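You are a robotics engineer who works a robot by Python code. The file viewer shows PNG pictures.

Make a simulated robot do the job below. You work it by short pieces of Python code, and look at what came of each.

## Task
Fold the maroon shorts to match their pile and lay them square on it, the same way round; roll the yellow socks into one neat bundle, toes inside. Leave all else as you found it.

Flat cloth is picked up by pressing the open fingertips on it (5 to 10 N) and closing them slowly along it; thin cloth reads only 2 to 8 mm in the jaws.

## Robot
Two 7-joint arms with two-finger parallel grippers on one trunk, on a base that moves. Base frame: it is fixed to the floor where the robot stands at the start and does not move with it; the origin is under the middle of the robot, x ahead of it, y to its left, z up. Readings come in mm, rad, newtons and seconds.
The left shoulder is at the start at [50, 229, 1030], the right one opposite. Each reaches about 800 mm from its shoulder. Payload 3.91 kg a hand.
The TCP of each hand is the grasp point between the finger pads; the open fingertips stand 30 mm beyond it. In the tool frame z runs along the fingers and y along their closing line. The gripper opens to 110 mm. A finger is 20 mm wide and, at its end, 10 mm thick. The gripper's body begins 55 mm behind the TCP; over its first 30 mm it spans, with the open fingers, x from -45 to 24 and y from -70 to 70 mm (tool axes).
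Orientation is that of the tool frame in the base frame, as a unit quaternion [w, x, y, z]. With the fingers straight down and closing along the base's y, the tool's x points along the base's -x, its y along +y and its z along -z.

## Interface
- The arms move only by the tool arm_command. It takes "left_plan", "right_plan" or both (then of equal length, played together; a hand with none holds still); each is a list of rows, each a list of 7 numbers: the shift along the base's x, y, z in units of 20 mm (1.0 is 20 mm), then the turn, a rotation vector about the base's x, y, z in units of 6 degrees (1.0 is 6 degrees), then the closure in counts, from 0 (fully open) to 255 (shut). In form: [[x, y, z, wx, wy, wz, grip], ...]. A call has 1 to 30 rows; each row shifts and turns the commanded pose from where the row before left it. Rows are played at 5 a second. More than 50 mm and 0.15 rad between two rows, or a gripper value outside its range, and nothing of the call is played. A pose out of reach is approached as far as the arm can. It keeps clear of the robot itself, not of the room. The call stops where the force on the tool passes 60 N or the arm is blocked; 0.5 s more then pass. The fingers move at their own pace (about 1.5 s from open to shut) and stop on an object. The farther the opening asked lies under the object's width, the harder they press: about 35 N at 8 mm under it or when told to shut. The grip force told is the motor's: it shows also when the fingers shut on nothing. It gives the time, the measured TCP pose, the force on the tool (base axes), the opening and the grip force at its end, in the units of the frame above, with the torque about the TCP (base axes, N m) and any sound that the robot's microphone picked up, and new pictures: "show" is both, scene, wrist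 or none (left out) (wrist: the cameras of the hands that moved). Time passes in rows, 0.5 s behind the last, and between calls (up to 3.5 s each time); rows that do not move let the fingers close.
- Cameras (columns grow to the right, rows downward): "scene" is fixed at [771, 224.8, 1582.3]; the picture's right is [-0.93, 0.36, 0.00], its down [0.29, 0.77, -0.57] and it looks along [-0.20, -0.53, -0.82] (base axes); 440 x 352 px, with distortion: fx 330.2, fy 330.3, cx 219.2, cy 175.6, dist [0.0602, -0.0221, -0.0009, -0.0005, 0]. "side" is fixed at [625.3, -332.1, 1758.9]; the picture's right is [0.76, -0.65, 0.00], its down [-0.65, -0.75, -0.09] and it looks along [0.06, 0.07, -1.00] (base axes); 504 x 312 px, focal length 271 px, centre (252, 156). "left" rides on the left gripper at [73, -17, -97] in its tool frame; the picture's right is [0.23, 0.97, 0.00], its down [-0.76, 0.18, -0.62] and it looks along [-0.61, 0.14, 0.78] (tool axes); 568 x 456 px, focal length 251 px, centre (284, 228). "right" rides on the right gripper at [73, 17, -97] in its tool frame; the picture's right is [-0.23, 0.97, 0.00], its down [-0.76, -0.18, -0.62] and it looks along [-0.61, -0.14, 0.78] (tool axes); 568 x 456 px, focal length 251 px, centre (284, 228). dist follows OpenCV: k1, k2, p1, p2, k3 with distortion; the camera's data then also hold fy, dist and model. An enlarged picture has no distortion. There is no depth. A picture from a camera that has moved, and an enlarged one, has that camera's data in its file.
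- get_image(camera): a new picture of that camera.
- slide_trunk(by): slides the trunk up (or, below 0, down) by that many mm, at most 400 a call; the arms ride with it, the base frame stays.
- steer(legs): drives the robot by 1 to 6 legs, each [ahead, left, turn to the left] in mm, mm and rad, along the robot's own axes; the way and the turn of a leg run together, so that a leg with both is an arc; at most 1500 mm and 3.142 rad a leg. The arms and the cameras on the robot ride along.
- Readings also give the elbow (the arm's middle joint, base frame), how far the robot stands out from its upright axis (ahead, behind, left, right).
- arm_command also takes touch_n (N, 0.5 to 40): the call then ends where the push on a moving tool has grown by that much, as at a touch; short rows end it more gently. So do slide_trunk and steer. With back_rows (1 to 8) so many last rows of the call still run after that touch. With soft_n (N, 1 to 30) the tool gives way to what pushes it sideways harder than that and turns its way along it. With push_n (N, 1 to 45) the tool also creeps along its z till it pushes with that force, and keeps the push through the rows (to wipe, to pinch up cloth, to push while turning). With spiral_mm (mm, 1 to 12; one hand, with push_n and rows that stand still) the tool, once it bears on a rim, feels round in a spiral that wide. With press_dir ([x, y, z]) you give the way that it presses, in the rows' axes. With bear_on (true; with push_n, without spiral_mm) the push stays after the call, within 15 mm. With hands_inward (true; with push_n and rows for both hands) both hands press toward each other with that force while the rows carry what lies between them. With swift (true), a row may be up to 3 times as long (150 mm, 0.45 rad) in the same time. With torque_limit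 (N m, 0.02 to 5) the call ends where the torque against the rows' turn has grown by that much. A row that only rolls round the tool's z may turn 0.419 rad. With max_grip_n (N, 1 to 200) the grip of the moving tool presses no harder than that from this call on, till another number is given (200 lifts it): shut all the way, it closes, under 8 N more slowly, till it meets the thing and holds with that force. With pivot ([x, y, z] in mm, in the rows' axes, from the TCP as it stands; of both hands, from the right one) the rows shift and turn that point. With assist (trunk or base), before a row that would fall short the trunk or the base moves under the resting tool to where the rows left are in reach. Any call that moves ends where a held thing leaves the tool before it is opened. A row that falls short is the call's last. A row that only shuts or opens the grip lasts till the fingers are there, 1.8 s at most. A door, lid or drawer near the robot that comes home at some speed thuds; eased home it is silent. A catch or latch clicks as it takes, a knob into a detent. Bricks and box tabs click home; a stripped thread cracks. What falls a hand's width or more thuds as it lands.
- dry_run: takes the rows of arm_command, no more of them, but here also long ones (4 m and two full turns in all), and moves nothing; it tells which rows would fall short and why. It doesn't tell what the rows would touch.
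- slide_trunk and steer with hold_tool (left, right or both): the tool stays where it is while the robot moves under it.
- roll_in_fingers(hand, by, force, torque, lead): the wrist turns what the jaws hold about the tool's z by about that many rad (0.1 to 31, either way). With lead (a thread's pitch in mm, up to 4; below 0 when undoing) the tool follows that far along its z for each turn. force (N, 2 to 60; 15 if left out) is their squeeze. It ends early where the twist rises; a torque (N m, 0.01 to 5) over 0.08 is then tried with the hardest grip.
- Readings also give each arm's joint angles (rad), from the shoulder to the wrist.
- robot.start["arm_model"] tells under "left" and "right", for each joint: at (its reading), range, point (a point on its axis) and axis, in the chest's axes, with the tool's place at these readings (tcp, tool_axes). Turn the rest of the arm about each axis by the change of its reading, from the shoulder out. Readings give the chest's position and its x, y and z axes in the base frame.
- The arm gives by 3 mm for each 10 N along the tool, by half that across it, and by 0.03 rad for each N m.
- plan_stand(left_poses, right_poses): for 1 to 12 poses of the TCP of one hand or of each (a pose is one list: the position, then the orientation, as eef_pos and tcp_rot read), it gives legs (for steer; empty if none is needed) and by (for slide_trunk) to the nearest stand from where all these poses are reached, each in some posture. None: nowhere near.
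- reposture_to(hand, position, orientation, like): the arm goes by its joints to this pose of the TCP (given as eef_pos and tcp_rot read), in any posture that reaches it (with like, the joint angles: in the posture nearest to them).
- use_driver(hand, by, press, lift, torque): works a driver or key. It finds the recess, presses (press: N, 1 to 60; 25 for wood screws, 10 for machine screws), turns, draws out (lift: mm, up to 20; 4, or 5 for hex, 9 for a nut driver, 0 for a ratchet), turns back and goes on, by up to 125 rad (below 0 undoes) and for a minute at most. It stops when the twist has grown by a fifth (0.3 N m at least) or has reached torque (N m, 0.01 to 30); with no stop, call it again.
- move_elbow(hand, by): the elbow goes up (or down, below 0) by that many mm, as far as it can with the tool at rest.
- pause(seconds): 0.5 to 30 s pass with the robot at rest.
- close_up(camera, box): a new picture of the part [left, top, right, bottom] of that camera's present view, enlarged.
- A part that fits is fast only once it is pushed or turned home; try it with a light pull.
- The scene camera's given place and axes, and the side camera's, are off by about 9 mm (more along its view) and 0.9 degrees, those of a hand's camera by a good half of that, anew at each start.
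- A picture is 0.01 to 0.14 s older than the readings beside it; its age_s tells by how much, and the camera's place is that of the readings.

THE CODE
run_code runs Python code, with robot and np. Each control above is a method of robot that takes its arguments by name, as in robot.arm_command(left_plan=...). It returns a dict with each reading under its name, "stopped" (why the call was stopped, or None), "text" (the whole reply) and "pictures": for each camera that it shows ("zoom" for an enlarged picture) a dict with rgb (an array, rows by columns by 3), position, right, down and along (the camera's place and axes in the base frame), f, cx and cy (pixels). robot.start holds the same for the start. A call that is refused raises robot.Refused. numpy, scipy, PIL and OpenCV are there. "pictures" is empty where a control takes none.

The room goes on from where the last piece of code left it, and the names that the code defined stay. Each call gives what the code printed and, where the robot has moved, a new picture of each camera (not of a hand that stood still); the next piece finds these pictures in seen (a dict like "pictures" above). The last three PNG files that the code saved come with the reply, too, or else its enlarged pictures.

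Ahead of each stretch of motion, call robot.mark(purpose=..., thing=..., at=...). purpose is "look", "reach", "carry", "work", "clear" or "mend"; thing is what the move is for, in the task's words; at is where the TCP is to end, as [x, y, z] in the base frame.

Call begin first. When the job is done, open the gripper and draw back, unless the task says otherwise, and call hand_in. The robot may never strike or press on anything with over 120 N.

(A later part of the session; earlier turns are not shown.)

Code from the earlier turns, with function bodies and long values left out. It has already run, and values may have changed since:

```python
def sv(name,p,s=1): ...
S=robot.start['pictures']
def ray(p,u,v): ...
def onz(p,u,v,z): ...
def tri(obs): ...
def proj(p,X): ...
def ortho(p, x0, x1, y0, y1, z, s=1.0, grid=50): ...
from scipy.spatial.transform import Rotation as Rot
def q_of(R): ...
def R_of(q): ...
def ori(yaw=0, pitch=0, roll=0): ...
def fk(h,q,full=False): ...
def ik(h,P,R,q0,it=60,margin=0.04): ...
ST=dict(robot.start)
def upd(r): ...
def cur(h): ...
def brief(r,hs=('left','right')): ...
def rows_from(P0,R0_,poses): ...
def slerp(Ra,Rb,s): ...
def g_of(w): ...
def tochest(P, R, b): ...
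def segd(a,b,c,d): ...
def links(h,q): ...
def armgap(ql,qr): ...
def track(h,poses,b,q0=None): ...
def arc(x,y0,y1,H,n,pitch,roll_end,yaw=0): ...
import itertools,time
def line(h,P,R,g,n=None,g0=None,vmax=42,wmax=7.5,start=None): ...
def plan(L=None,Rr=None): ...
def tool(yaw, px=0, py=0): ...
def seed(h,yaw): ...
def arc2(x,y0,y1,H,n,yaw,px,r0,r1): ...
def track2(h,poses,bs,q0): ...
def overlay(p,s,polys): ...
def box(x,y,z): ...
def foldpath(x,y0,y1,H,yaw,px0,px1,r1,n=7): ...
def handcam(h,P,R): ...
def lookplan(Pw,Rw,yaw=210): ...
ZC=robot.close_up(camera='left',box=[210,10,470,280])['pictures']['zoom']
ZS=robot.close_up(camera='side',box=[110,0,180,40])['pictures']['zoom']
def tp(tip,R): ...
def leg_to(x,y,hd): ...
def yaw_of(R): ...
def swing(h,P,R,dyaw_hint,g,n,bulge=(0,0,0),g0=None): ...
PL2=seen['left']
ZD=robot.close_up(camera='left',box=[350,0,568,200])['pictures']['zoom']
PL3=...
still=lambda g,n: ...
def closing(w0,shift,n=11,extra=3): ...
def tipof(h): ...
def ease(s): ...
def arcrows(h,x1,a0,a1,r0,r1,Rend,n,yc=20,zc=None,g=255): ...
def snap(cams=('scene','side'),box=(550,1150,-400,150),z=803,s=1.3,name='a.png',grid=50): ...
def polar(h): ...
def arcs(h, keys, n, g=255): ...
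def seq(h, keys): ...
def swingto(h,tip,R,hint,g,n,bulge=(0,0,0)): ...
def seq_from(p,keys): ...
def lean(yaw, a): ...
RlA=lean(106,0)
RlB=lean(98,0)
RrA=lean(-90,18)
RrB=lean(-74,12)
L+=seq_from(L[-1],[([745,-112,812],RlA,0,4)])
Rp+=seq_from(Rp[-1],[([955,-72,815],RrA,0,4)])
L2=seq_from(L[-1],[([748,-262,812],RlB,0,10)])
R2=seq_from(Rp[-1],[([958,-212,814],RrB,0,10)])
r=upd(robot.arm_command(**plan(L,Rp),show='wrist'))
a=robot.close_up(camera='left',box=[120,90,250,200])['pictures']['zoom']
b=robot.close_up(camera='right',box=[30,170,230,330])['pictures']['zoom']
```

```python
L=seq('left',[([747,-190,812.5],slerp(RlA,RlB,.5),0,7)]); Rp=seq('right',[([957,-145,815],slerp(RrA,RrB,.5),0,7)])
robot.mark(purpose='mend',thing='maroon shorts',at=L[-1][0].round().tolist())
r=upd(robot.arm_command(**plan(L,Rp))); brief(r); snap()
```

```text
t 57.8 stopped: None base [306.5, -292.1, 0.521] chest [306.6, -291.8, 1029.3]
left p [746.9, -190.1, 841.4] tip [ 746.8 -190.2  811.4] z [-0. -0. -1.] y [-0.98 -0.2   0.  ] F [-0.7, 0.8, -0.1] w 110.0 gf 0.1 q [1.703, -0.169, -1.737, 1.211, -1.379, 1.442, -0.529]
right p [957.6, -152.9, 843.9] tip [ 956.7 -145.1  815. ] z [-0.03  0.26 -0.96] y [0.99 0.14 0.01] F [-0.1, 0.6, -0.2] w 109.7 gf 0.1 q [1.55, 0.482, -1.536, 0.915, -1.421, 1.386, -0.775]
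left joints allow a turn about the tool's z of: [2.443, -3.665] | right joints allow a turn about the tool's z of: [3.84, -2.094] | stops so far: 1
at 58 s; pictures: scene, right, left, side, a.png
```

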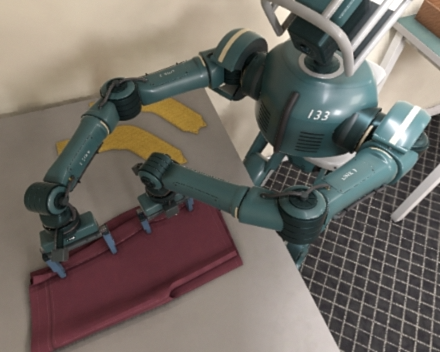

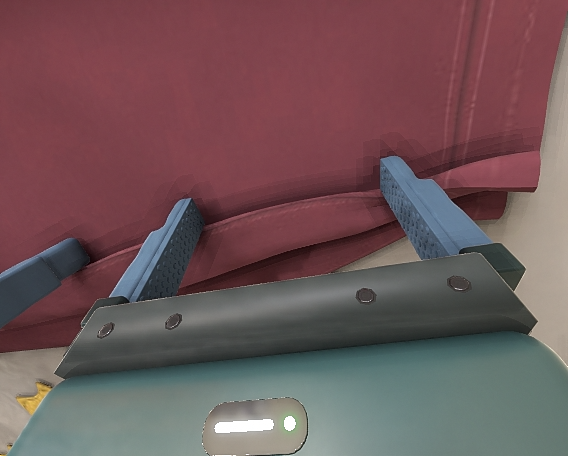

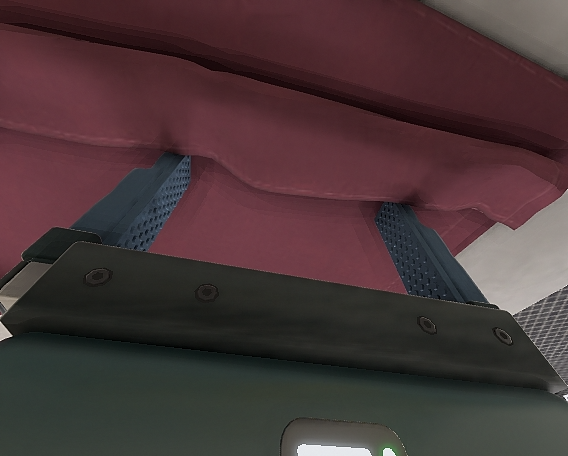

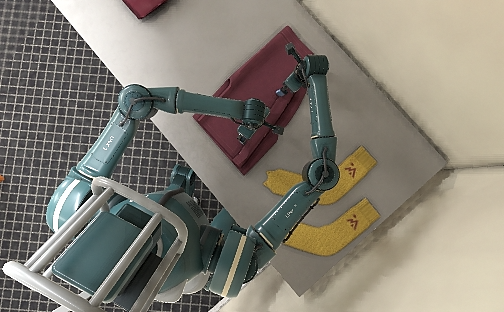

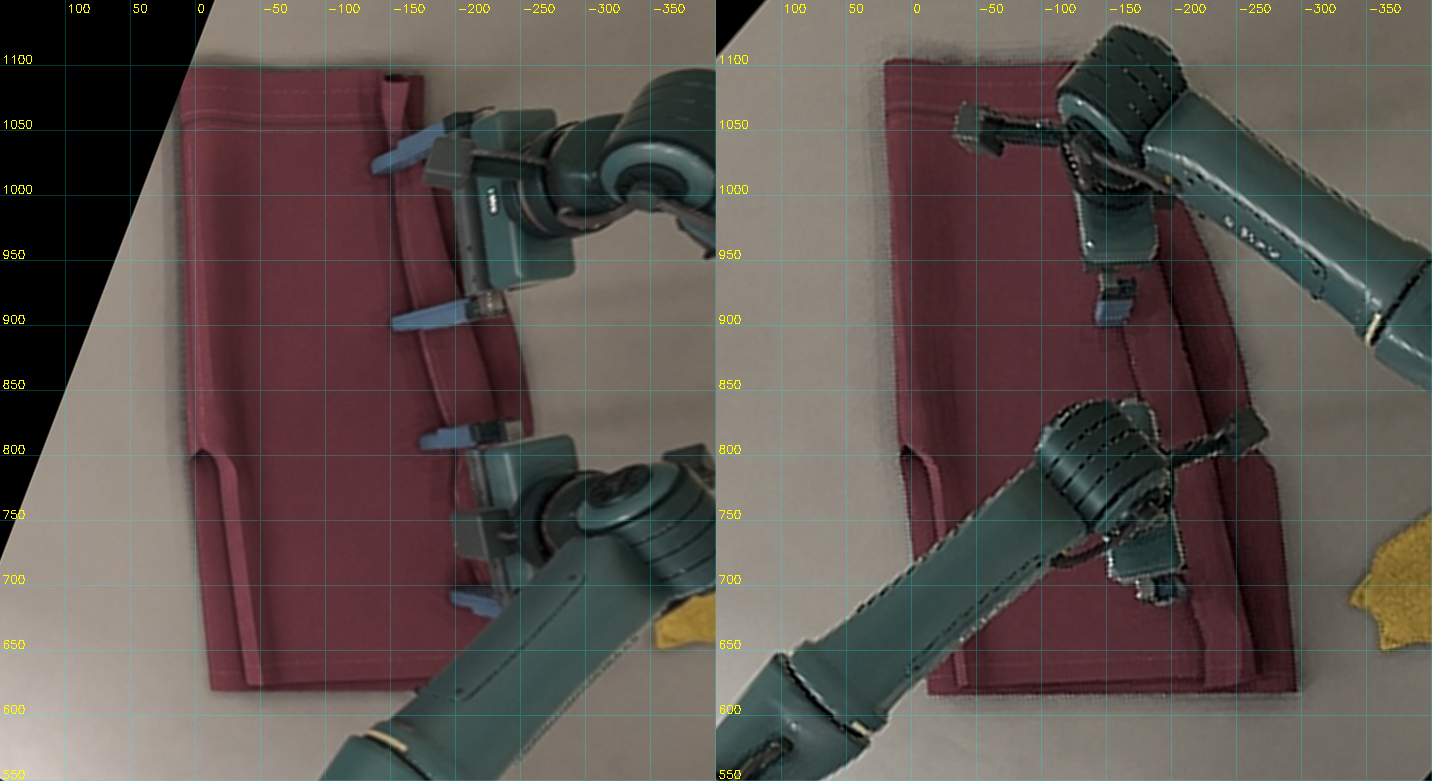

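```python
L=seq('left',[([748,-232,822],RlB,0,4),([748,-268,821],RlB,0,4),([748,-272,875],RlB,0,4)])
Rp=seq('right',[([958,-186,825],RrB,0,4),([958,-220,823],RrB,0,4),([955,-226,877],RrB,0,4)])
d=robot.dry_run(**plan(L,Rp))['text']; print(d)
robot.mark(purpose='mend',thing='maroon shorts',at=L[-1][0].round().tolist())
r=upd(robot.arm_command(**plan(L,Rp))); brief(r); snap()
```

```text
every row is in reach
t 60.5 stopped: None base [306.4, -292.1, 0.521] chest [306.3, -291.9, 1031.2]
left p [747.1, -273.7, 906.1] tip [ 747.2 -273.8  876.1] z [ 0. -0. -1.] y [-0.99 -0.14 -0.  ] F [0.4, 0.1, 0.6] w 110.0 gf 0.0 q [1.799, -0.398, -1.627, 1.005, -1.316, 1.557, -0.553]
right p [957.4, -231.8, 907.4] tip [ 955.6 -225.8  878.1] z [-0.06  0.2  -0.98] y [ 0.96  0.28 -0.  ] F [0.3, 0.4, 0.4] w 109.7 gf 0.0 q [1.669, 0.67, -1.536, 1.066, -1.381, 1.566, -0.927]
left joints allow a turn about the tool's z of: [2.443, -3.491] | right joints allow a turn about the tool's z of: [4.014, -2.094] | stops so far: 1
at 61 s; pictures: scene, right, left, side, a.png
```

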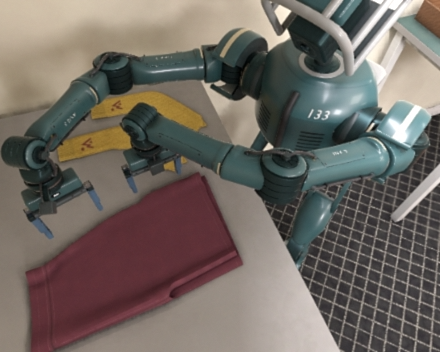

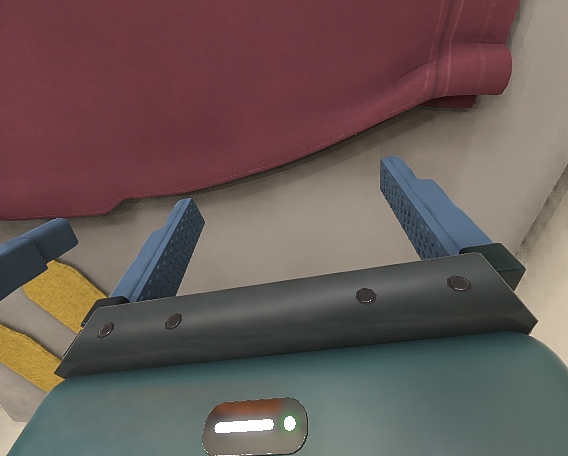

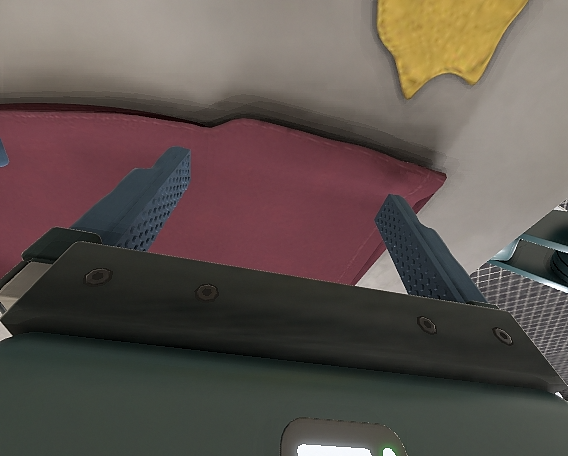

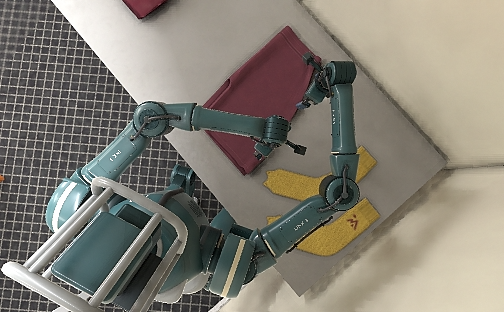

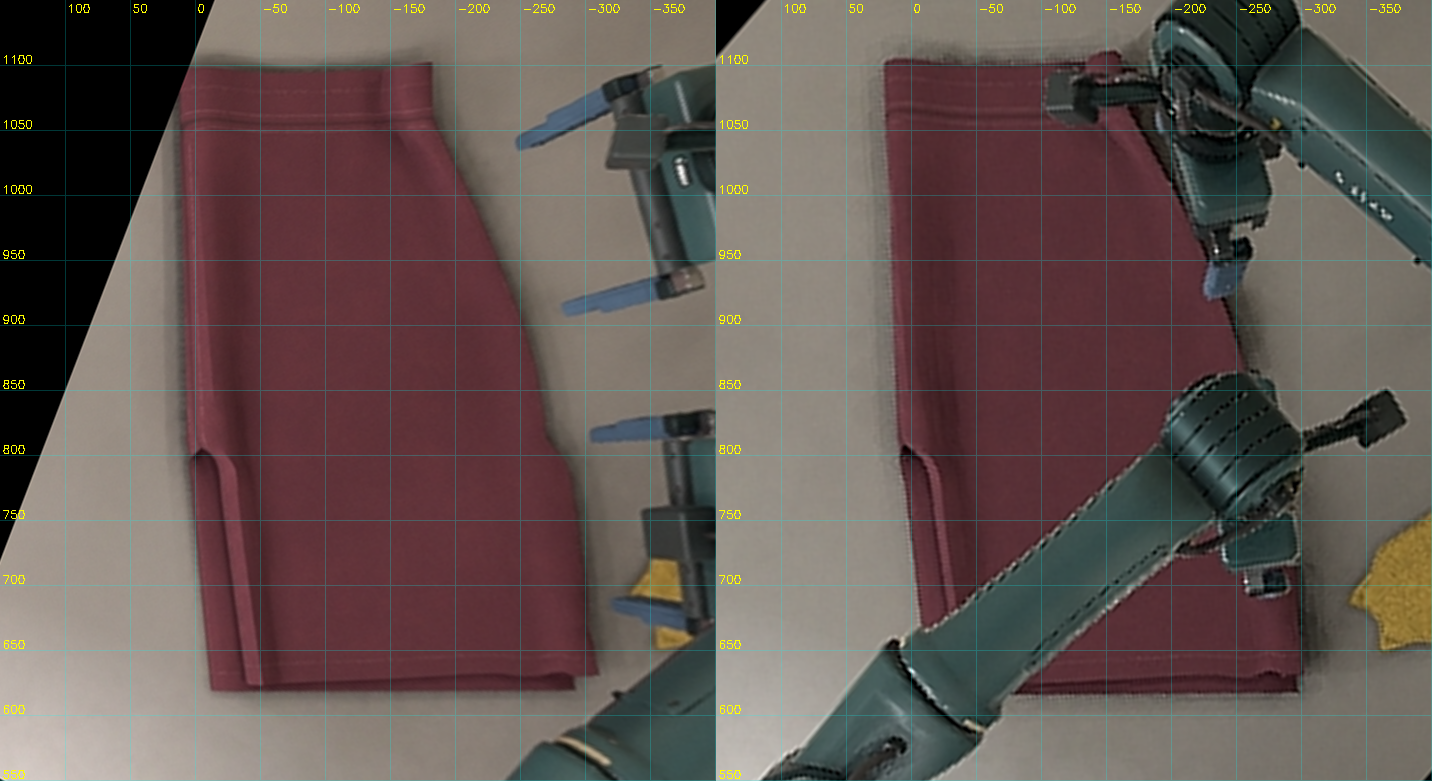

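```python
# pile from three hand-camera views and the side camera
for nm,obs in dict(top_nearleft=[(ZC,207/2.4,858/2.4),(ZD,270/2.3,247/2.3)],top_nearright=[(ZC,808/2.4,1050/2.4),(ZD,1145/2.3,984/2.3),(ZS,452/2,245/2)],bot_nearright=[(ZC,768/2.4,1050/2.4),(ZD,1015/2.3,978/2.3),(ZS,412/2,280/2)],bot_nearleft=[(ZD,235/2.3,242/2.3),(S['left'],547,294)]).items(): print(nm,tri(obs))
for nm,uv in dict(waist_far=(280,398),fold_far=(1113,236),hem_up=(503,127),hem_low=(553,71),waist_near=(207,858),fold_near=(808,1050)).items(): print(nm,onz(ZC,uv[0]/2.4,uv[1]/2.4,828))
RlP=lean(90,15);RrP=lean(-90,-12)
L=swingto('left',[816,-44,850],RlP,-8,g_of(82),12,(0,0,15)); Rp=swingto('right',[817,-234,850],RrP,-16,g_of(82),12,(0,-25,15))
L+=seq_from(L[-1],[([816,-44,808],RlP,g_of(82),4)]); Rp+=seq_from(Rp[-1],[([817,-234,808],RrP,g_of(82),4)])
print(robot.dry_run(**plan(L,Rp))['text'])
```

```text
top_nearleft (array([701.08, 645.98, 821.96]), [0.4, 0.4])
top_nearright (array([709.47, 380.64, 827.68]), [1.4, 1.0, 1.7])
bot_nearright (array([697.62, 392.75, 811.07]), [1.4, 0.9, 1.5])
bot_nearleft (array([693.03, 656.71, 818.95]), [5.2, 5.2])
waist_far [893.  640.7 828. ]
fold_far [980.45 378.75 828.  ]
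hem_up [989.68 572.66 828.  ]
hem_low [1006.95  559.24  828.  ]
waist_near [703.39 642.08 828.  ]
fold_near [708.13 380.2  828.  ]
every row is in reach
at 61 s; pictures: scene, side
```

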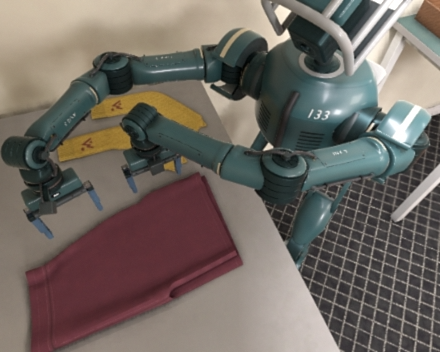

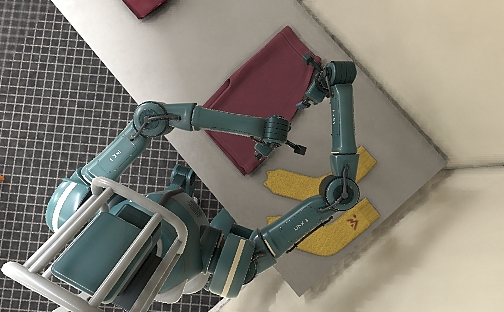

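```python
L=swingto('left',[816,-44,850],RlP,-8,g_of(82),12,(0,0,15)); Rp=swingto('right',[817,-234,850],RrP,-16,g_of(82),12,(0,-25,15))
L+=seq_from(L[-1],[([816,-44,815],RlP,g_of(82),4)]); Rp+=seq_from(Rp[-1],[([817,-234,814],RrP,g_of(82),4)])
robot.mark(purpose='reach',thing='maroon shorts',at=L[-1][0].round().tolist())
r=upd(robot.arm_command(**plan(L,Rp))); brief(r)
r=upd(robot.arm_command(left_plan=still(g_of(82),4),right_plan=still(g_of(82),4),push_n=8,press_dir=[0,0,-1])); brief(r); snap()
```

```text
t 64.2 stopped: None base [306.4, -292.1, 0.521] chest [306.9, -291.2, 1030.6]
left p [817.0, -34.3, 844.3] tip [816.8 -42.  815.3] z [-0.01 -0.26 -0.97] y [-1.    0.    0.01] F [-0.3, 0.9, 0.2] w 82.1 gf 0.0 q [1.571, -0.038, -1.583, 0.695, -1.309, 1.515, -1.365]
right p [816.6, -228.8, 840.7] tip [ 816.6 -235.   811.3] z [-0.   -0.21 -0.98] y [ 1.    0.01 -0.  ] F [-0.5, -0.1, -0.8] w 81.9 gf 0.1 q [1.676, 0.642, -1.724, 1.623, -1.508, 1.684, -0.089]
left joints allow a turn about the tool's z of: [1.571, -4.363] | right joints allow a turn about the tool's z of: [3.142, -2.793] | stops so far: 1
t 65.2 stopped: None base [306.4, -292.1, 0.521] chest [306.4, -292.3, 1030.5]
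left p [817.8, -34.9, 836.7] tip [817.8 -42.5 807.7] z [-0.   -0.25 -0.97] y [-1.  0.  0.] F [0.6, 0.4, 6.5] w 82.2 gf 0.1 q [1.557, -0.038, -1.588, 0.693, -1.316, 1.497, -1.368]
right p [817.5, -227.0, 834.9] tip [ 817.6 -233.2  805.5] z [ 0.   -0.21 -0.98] y [1. 0. 0.] F [0.4, -0.7, 9.5] w 81.9 gf 0.0 q [1.663, 0.642, -1.728, 1.623, -1.52, 1.672, -0.087]
left joints allow a turn about the tool's z of: [1.571, -4.363] | right joints allow a turn about the tool's z of: [2.967, -2.793] | stops so far: 1
at 65 s; pictures: scene, right, left, side, a.png
```

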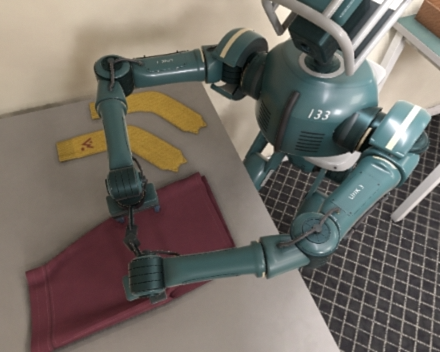

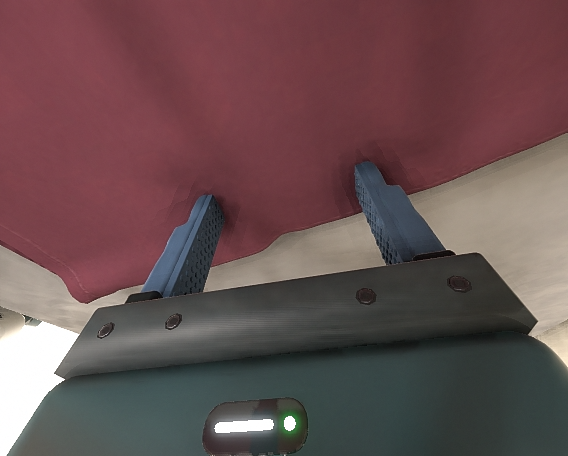

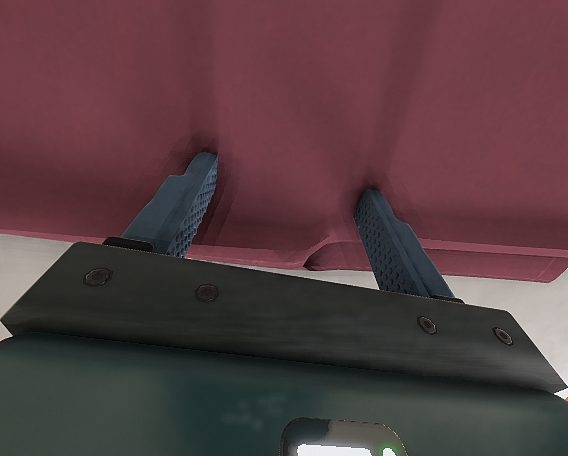

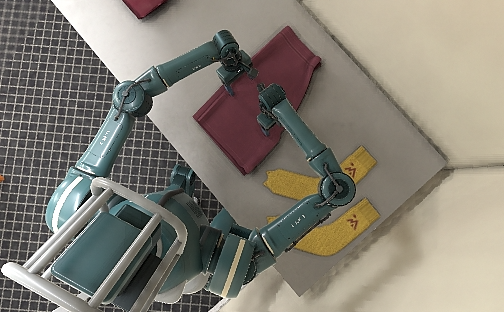

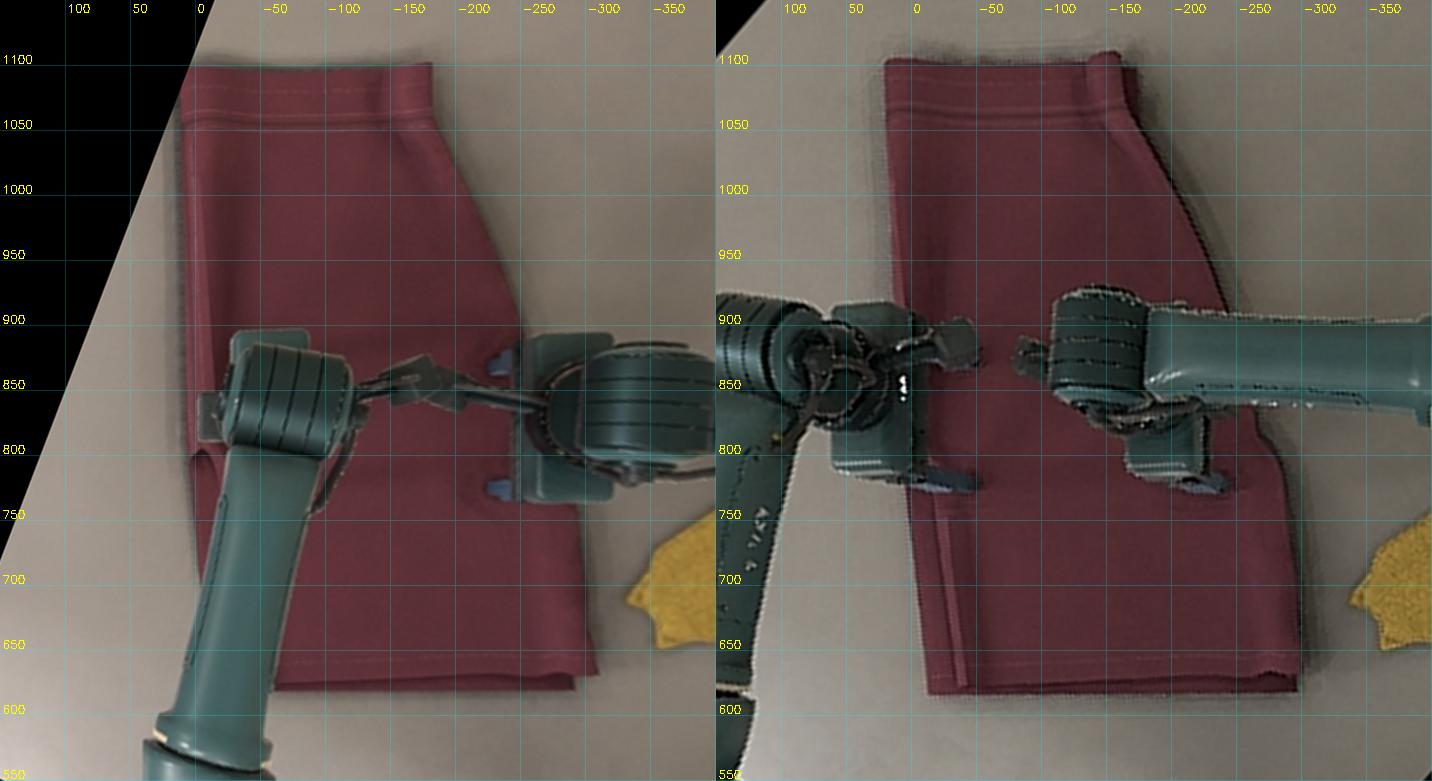

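```python
robot.mark(purpose='work',thing='maroon shorts',at=[818,-35,837])
r=upd(robot.arm_command(left_plan=closing(82,(0,0),n=16),right_plan=closing(82,(0,0),n=16),push_n=8,press_dir=[0,0,-1])); brief(r); snap()
```

```text
t 77.0 stopped: None base [306.4, -292.2, 0.521] chest [306.4, -292.4, 1030.2]
left p [816.9, -35.3, 835.9] tip [817.  -43.  806.9] z [ 0.   -0.26 -0.97] y [-1.  0. -0.] F [2.7, 0.2, 7.9] w 9.0 gf 12.9 q [1.557, -0.033, -1.585, 0.703, -1.316, 1.492, -1.365]
right p [816.3, -226.9, 836.0] tip [ 816.6 -233.1  806.7] z [ 0.01 -0.21 -0.98] y [1.   0.   0.01] F [0.5, -0.4, 9.4] w 10.7 gf 31.0 q [1.663, 0.637, -1.724, 1.621, -1.524, 1.677, -0.08]
left joints allow a turn about the tool's z of: [1.571, -4.363] | right joints allow a turn about the tool's z of: [2.967, -2.793] | stops so far: 1
at 77 s; pictures: scene, right, left, side, a.png
```

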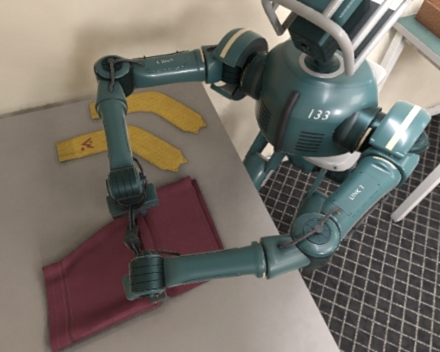

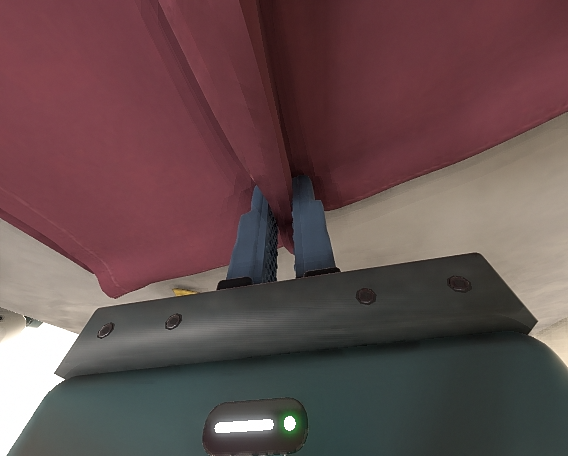

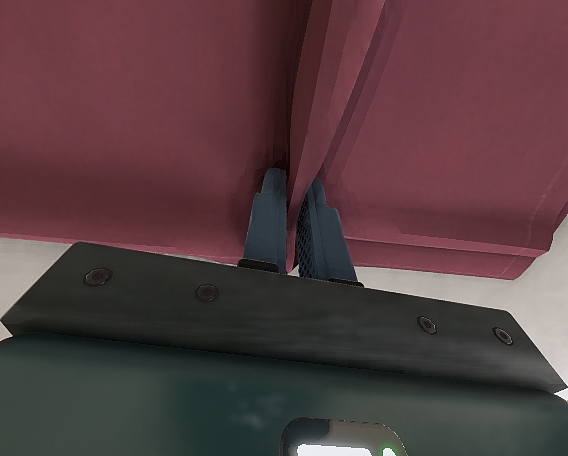

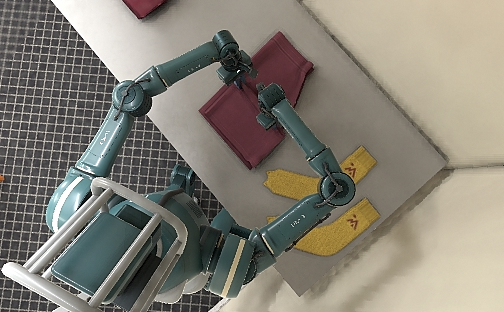

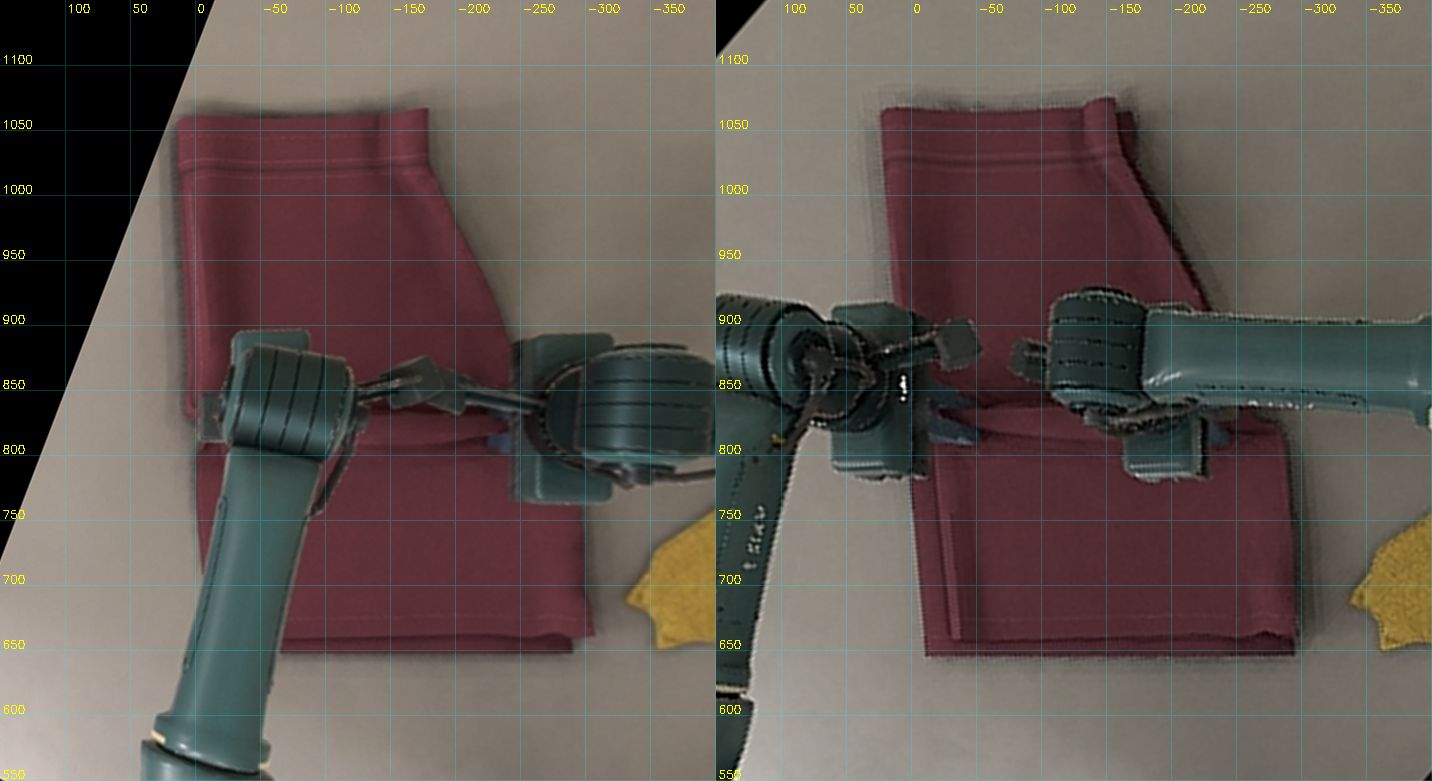

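```python
Rl=cur('left')[1];Rr_=cur('right')[1]
tl=tipof('left');tr=tipof('right')
L=seq('left',[(tl+[0,0,1],Rl,255,2),(tl+[-5,0,110],Rl,255,9)]); Rp=seq('right',[(tr+[0,0,1],Rr_,255,2),(tr+[-5,0,110],Rr_,255,9)])
d=robot.dry_run(**plan(L,Rp))['text']; print(d)
if 'every row' in d:
    robot.mark(purpose='carry',thing='maroon shorts',at=L[-1][0].round().tolist())
    r=upd(robot.arm_command(**plan(L,Rp))); brief(r)
    b=robot.close_up(camera='scene',box=[20,160,260,352])['pictures']['zoom']; sv('a.png',b,2.5)
    c=robot.close_up(camera='side',box=[180,15,330,175])['pictures']['zoom']; sv('b.png',c,2.5)
```

```text
every row is in reach
t 79.7 stopped: None base [306.5, -292.1, 0.521] chest [307.3, -290.6, 1029.7]
left p [812.6, -35.7, 940.6] tip [812.5 -43.3 911.6] z [-0.   -0.25 -0.97] y [-1. -0.  0.] F [0.0, -0.7, -0.1] w 8.4 gf 11.6 q [1.728, -0.051, -1.518, 0.661, -1.255, 1.67, -1.335]
right p [810.5, -227.1, 944.2] tip [ 810.6 -233.4  914.9] z [ 0.   -0.21 -0.98] y [1. 0. 0.] F [0.0, 0.7, -0.4] w 10.0 gf 29.1 q [1.909, 0.62, -1.733, 1.59, -1.319, 1.813, -0.108]
left joints allow a turn about the tool's z of: [1.571, -4.363] | right joints allow a turn about the tool's z of: [3.142, -2.793] | stops so far: 1
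at 80 s; pictures: scene, right, left, side, a.png, b.png
```

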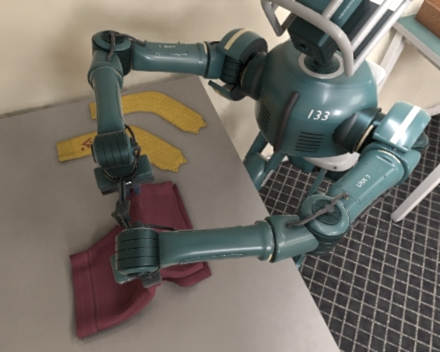

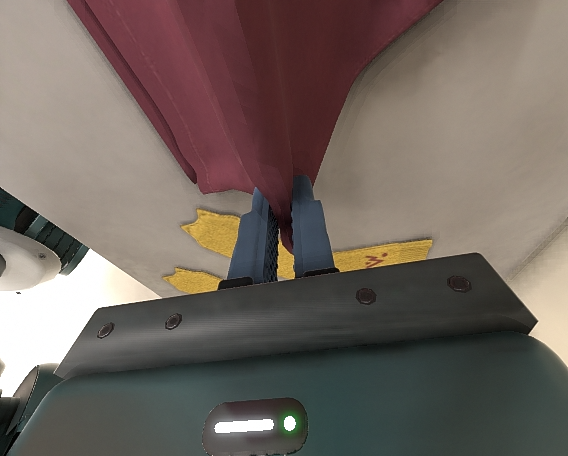

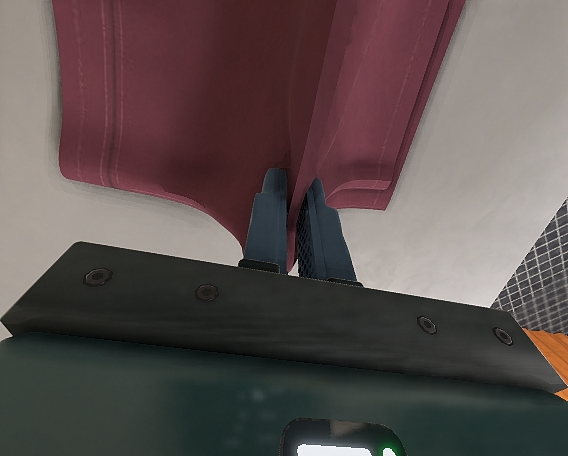

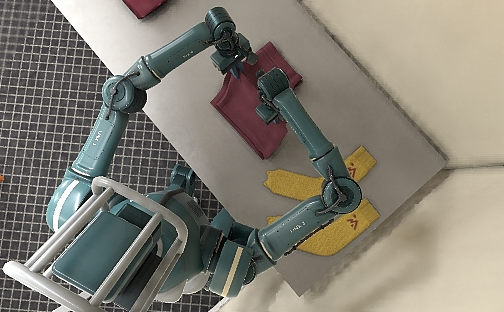

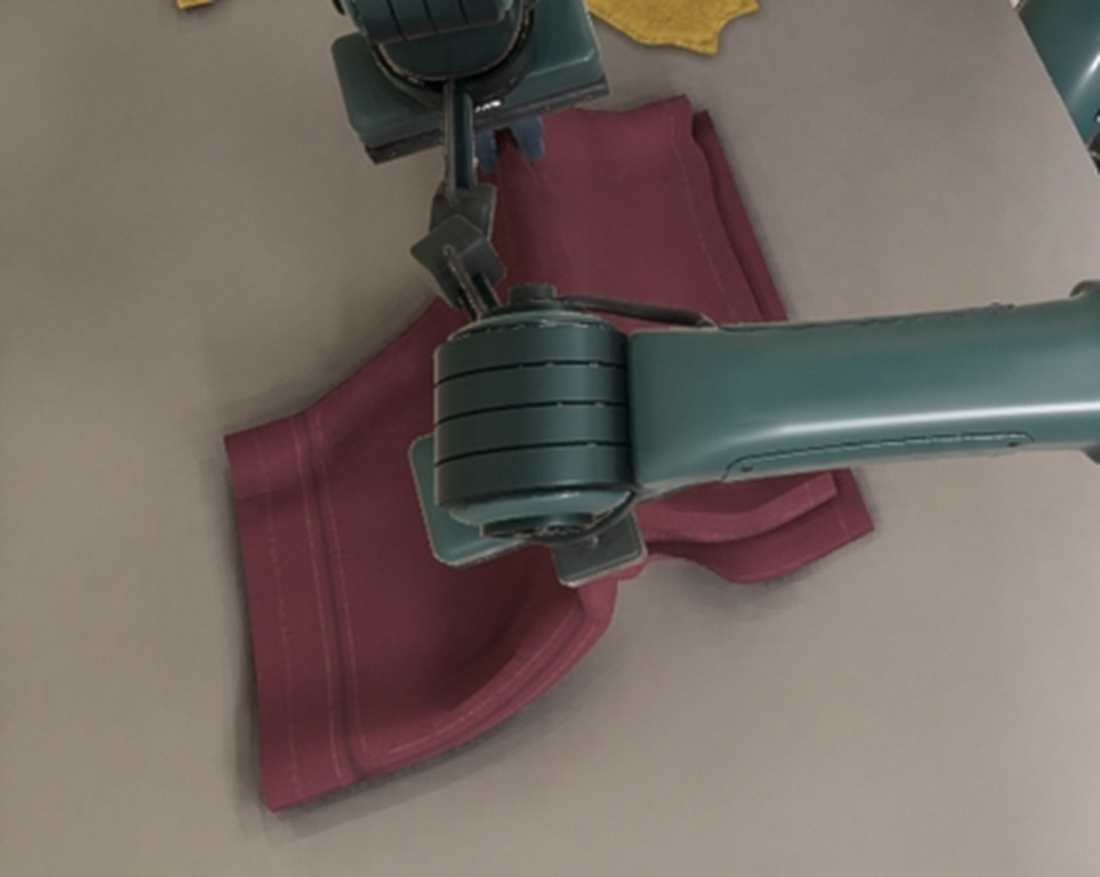

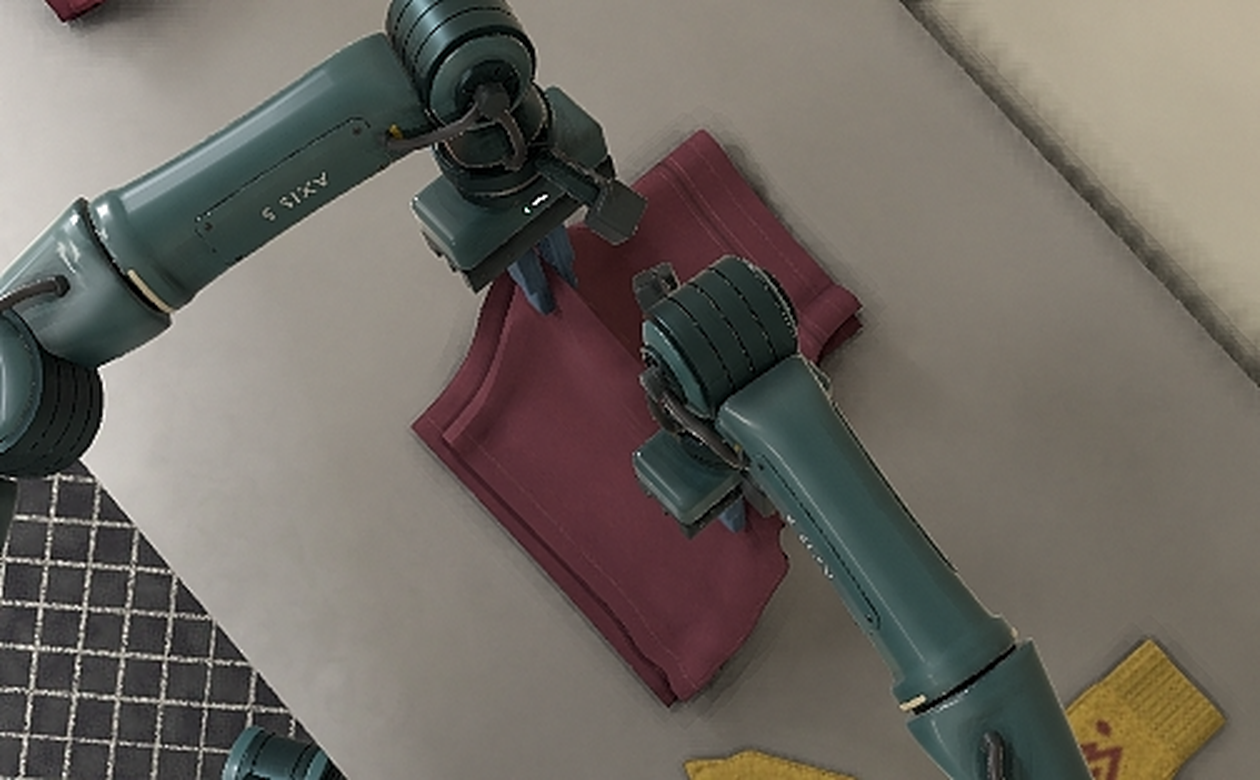

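```python
def pair(M,th,roll,pl=15,pr=12,sep=190):
    # M: middle of the fingertips; th: turn about z; roll: fingers lean toward the waist end
    Rz=Rot.from_euler('z',th,degrees=True).as_matrix(); Rr=Rot.from_euler('y',-roll,degrees=True).as_matrix()
    M=np.array(M,float)
    return tp(M+Rz@[0,sep/2,0],Rz@Rr@lean(90,pl)),tp(M+Rz@[0,-sep/2,0],Rz@Rr@lean(-90,-pr))
print(pair([853,420,862],90,40)[0][1][:,2])
ql=np.array(ST['left_joint angles']);qr=np.array(ST['right_joint angles'])
def evalpath(keys,bs):
    Ls=[pair(*k)[0] for k in keys];Rs=[pair(*k)[1] for k in keys]
    a,ea=track2('left',Ls,bs,ql);b,eb=track2('right',Rs,bs,qr)
    return ea,eb,[round(armgap(c,d)) for c,d in zip(a,b)],a,b
res=[]
for hd,by,cz in itertools.product((15,25),(340,400,460),(1080,1140)):
    b=(312,by,hd,cz)
    keys=[([800,by+150,1095],45,0),([853,700,1090],90,15),([853,560,985],90,25)]
    ea,eb,g,a,b_=evalpath(keys,[b]*3); print('B1',b,ea.round(),eb.round(),g,np.round([x[3] for x in b_],2),np.round([x[1] for x in a],2))
for hd,by,cz in itertools.product((15,25),(160,210,260),(1080,1140)):
    b=(312,by,hd,cz)
    keys=[([800,by+150,1095],45,0),([853,560,985],90,25),([853,420,862],90,40),([853,375,900],90,40)]
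    ea,eb,g,a,b_=evalpath(keys,[b]*4); print('B2',b,ea.round(),eb.round(),g,np.round([x[3] for x in b_],2),np.round([x[1] for x in a],2))
```

```text
[ 0.26  0.62 -0.74]
B1 (312, 340, 15, 1080) [0. 0. 0.] [  0. 160.   0.] [14, 49, 13] [0.83 0.37 0.56] [0.61 0.69 0.33]
B1 (312, 340, 15, 1140) [0. 0. 0.] [  0. 135.   0.] [14, 39, 13] [1.01 0.41 0.66] [0.66 0.74 0.33]
B1 (312, 400, 15, 1080) [0. 0. 0.] [ 0. 98.  0.] [14, 24, 14] [0.83 0.37 0.91] [0.61 0.57 0.15]
B1 (312, 400, 15, 1140) [0. 0. 0.] [ 0. 67.  0.] [14, 5, 13] [1.01 0.23 0.97] [0.66 0.61 0.15]
B1 (312, 460, 15, 1080) [0. 0. 0.] [ 0. 51.  0.] [14, 4, 14] [0.83 0.37 1.12] [ 0.61  0.43 -0.03]
B1 (312, 460, 15, 1140) [0. 0. 0.] [  0.  31. 141.] [14, 7, -92] [1.01 0.07 0.07] [ 0.66  0.47 -0.04]
B1 (312, 340, 25, 1080) [0. 0. 0.] [ 0. 87. 52.] [14, -2, 9] [1.12 0.07 0.07] [0.37 0.43 0.1 ]
B1 (312, 340, 25, 1140) [0. 0. 0.] [  0.  71. 127.] [14, 1, -66] [1.27 0.09 0.07] [0.41 0.48 0.09]
B1 (312, 400, 25, 1080) [0. 0. 0.] [ 0. 47. 82.] [14, 8, -7] [1.12 0.07 0.07] [ 0.37  0.33 -0.06]
B1 (312, 400, 25, 1140) [0. 0. 0.] [ 0. 34.  0.] [14, 5, 14] [1.27 0.37 1.25] [ 0.41  0.37 -0.07]
B1 (312, 460, 25, 1080) [0. 0. 0.] [ 0. 10.  0.] [14, 10, 14] [1.12 0.23 1.36] [ 0.37  0.21 -0.23]
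B1 (312, 460, 25, 1140) [0. 0. 0.] [0. 0. 0.] [14, 14, 14] [1.27 0.47 1.41] [ 0.41  0.24 -0.25]
B2 (312, 160, 15, 1080) [0. 0. 0. 0.] [  0. 110.   0.   0.] [14, 13, 13, 14] [0.83 0.35 0.7  0.95] [0.61 0.77 0.26 0.15]
B2 (312, 160, 15, 1140) [0. 0. 0. 0.] [  0. 132.   0.   0.] [14, 46, 13, 14] [1.01 0.41 0.59 0.91] [0.66 0.78 0.24 0.14]
B2 (312, 210, 15, 1080) [0. 0. 0. 0.] [  0. 101.   0.   0.] [14, 43, 13, 13] [0.83 0.37 0.95 1.13] [0.61 0.66 0.11 0.  ]
B2 (312, 210, 15, 1140) [0. 0. 0. 0.] [ 0. 64.  0.  0.] [14, 2, 13, 14] [1.01 0.29 0.88 1.09] [ 0.66  0.67  0.09 -0.02]
B2 (312, 260, 15, 1080) [0. 0. 0. 0.] [ 0. 34.  0.  0.] [14, 3, 14, 13] [0.83 0.17 1.13 1.26] [ 0.61  0.54 -0.05 -0.16]
B2 (312, 260, 15, 1140) [0. 0. 0. 0.] [ 0. 54. 66. 88.] [14, 24, 6, -13] [1.01 0.07 0.07 0.07] [ 0.66  0.54 -0.07 -0.17]
B2 (312, 160, 25, 1080) [0. 0. 0. 0.] [ 0. 67. 66. 91.] [14, 3, 13, -2] [1.12 0.07 0.07 0.07] [ 0.37  0.5   0.02 -0.07]
B2 (312, 160, 25, 1140) [0. 0. 0. 0.] [ 0. 59. 58. 87.] [14, 5, 19, 6] [1.27 0.12 0.07 0.07] [ 0.41  0.51 -0.   -0.09]
B2 (312, 210, 25, 1080) [0. 0. 0. 0.] [  0.  29.  92. 113.] [14, 4, 11, -12] [1.12 0.1  0.07 0.07] [ 0.37  0.4  -0.12 -0.22]
B2 (312, 210, 25, 1140) [0. 0. 0. 0.] [ 0. 27.  0.  0.] [14, 4, 13, 13] [1.27 0.37 1.18 1.35] [ 0.41  0.41 -0.15 -0.24]
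B2 (312, 260, 25, 1080) [0. 0. 0. 0.] [0. 0. 0. 0.] [14, 14, 14, 13] [1.12 0.4  1.37 1.48] [ 0.37  0.29 -0.27 -0.36]
B2 (312, 260, 25, 1140) [0. 0. 0. 0.] [0. 0. 0. 0.] [14, 13, 13, 13] [1.27 0.54 1.32 1.45] [ 0.41  0.29 -0.3  -0.36]
at 80 s; pictures: none, as the robot has not moved
```

```python
print(PL2['position'],PL3['position'])
for z in (0,450,750):
    print(z,[onz(PL2,u,v,z).round().tolist() for u,v in((0,90),(27,95),(110,188),(170,252))],[onz(PL3,u,v,z).round().tolist() for u,v in((0,258),(55,266))])
P4=seen['left']
for z in (0,450,750): print(z,[onz(P4,u,v,z).round().tolist() for u,v in((567,336),(527,330))])
sv('a.png',np.hstack([ortho(PL2,-1200,1400,0,2600,0,0.27,200),ortho(P4,-1200,1400,0,2600,0,0.27,200)]))
sv('b.png',PL2,2)
```

```text
[ 601.9  534.1 1207.3] [710.6 316.4 973.7]
0 [[-745.0, 2785.0, 0.0], [-591.0, 2533.0, 0.0], [-607.0, 1644.0, 0.0], [-600.0, 1050.0, 0.0]] [[-621.0, 1611.0, 0.0], [-620.0, 1336.0, 0.0]]
450 [[-243.0, 1946.0, 450.0], [-146.0, 1788.0, 450.0], [-156.0, 1230.0, 450.0], [-152.0, 858.0, 450.0]] [[-6.0, 1013.0, 450.0], [-5.0, 865.0, 450.0]]
750 [[92.0, 1387.0, 750.0], [150.0, 1291.0, 750.0], [144.0, 955.0, 750.0], [147.0, 730.0, 750.0]] [[405.0, 614.0, 750.0], [405.0, 551.0, 750.0]]
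0 [[-1273.0, 757.0, 0.0], [-965.0, 754.0, 0.0]]
450 [[-376.0, 399.0, 450.0], [-200.0, 397.0, 450.0]]
750 [[222.0, 160.0, 750.0], [311.0, 159.0, 750.0]]
at 80 s; pictures: a.png, b.png
```

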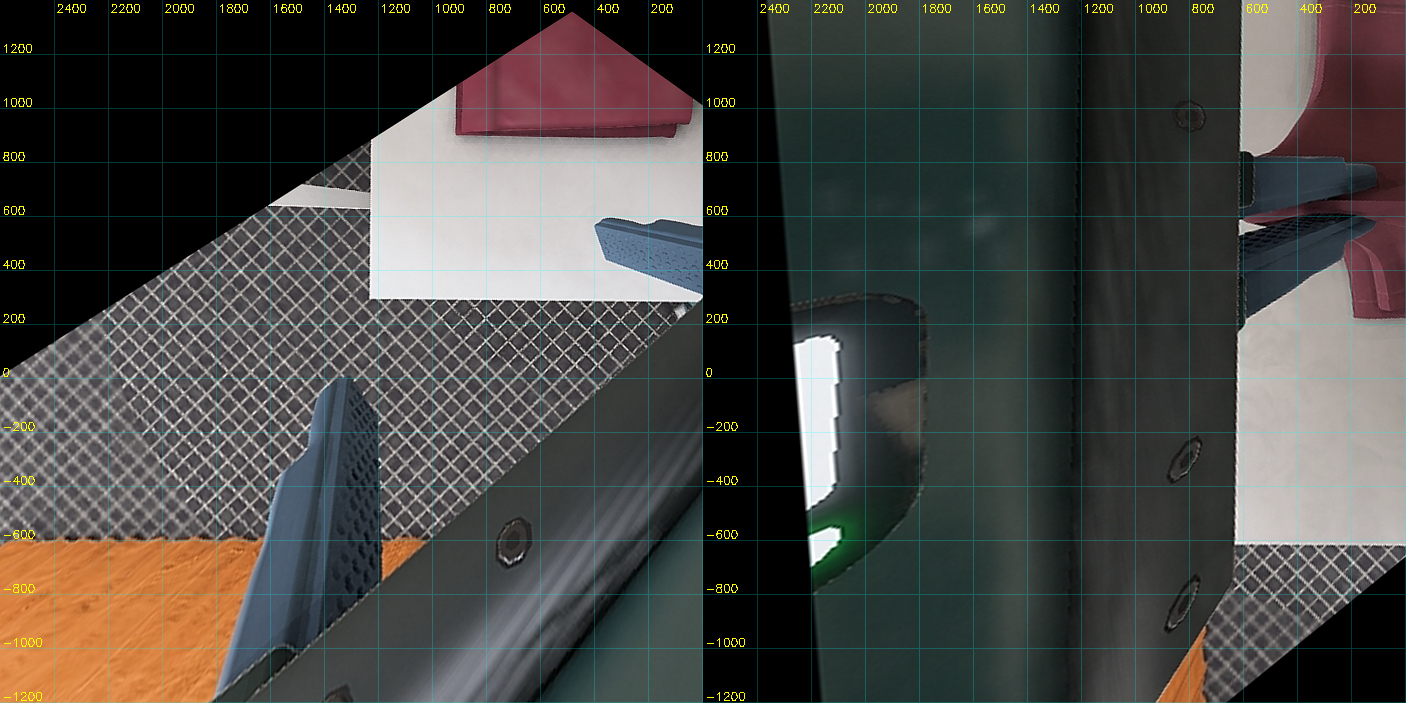

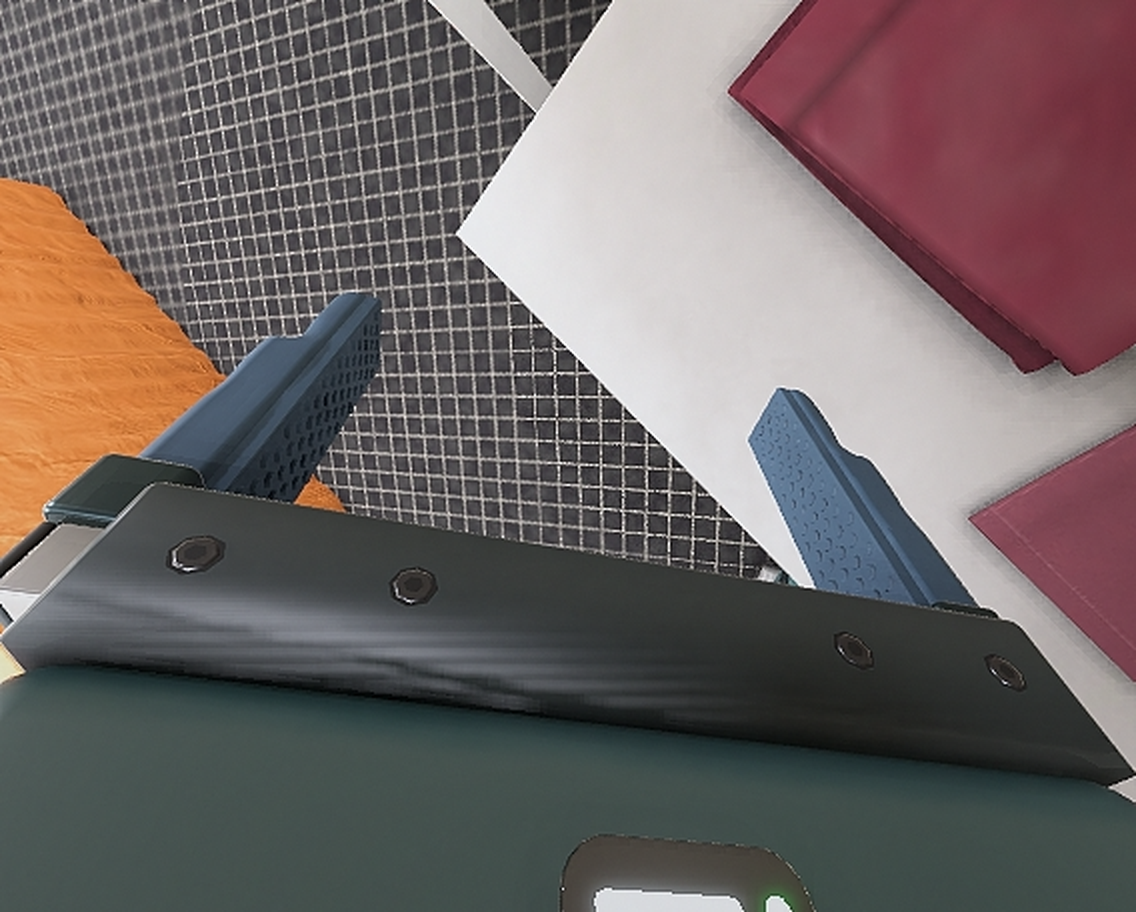

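```python
robot.mark(purpose='carry',thing='maroon shorts',at=[812,-36,1045])
r=upd(robot.slide_trunk(by=105)); brief(r)
bx,by,bh=ST['robot x, y, heading']; dh=np.degrees(bh)-25
M1=np.array([bx,by,1102])+Rot.from_euler('z',dh,degrees=True).as_matrix()@[853-306,700-475,0]
M0=(tipof('left')+tipof('right'))/2; print(M0,M1,np.linalg.norm(tipof('left')-tipof('right')))
def pairrows(keys,g=255):
    L=[];Rp=[]
    for k in keys:
        a,b=pair(*k); L.append(a+(g,)); Rp.append(b+(g,))
    return L,Rp
n=26;keys=[]
for i in range(1,n+1):
    s=i/n; uz=ease(min(1,s/0.35)); u=ease(np.clip((s-0.1)/0.9,0,1))
    M=M0+(M1-M0)*np.array([u,u,uz]); keys.append((M,(90+dh)*u,15*u))
L,Rp=pairrows(keys)
print(robot.dry_run(**plan(L,Rp))['text'])
```

```text
t 81.6 stopped: None base [306.5, -292.1, 0.521] chest [306.5, -291.7, 1135.4]
left p [813.9, -35.8, 1044.8] tip [ 813.7  -43.5 1015.8] z [-0.01 -0.26 -0.97] y [-1.    0.    0.01] F [0.3, -0.7, -0.6] w 8.4 gf 11.7 q [1.723, -0.049, -1.515, 0.665, -1.26, 1.667, -1.335]
right p [811.3, -228.0, 1046.5] tip [ 811.4 -234.3 1017.2] z [ 0.   -0.21 -0.98] y [1. 0. 0.] F [0.2, 0.4, -0.7] w 10.0 gf 29.5 q [1.906, 0.62, -1.737, 1.592, -1.321, 1.808, -0.106]
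stops so far: 1
[ 812.54 -138.87 1016.48] [ 832.51  -21.65 1102.  ] 190.84781744463757
every row is in reach
at 82 s; pictures: scene, right, left, side
```

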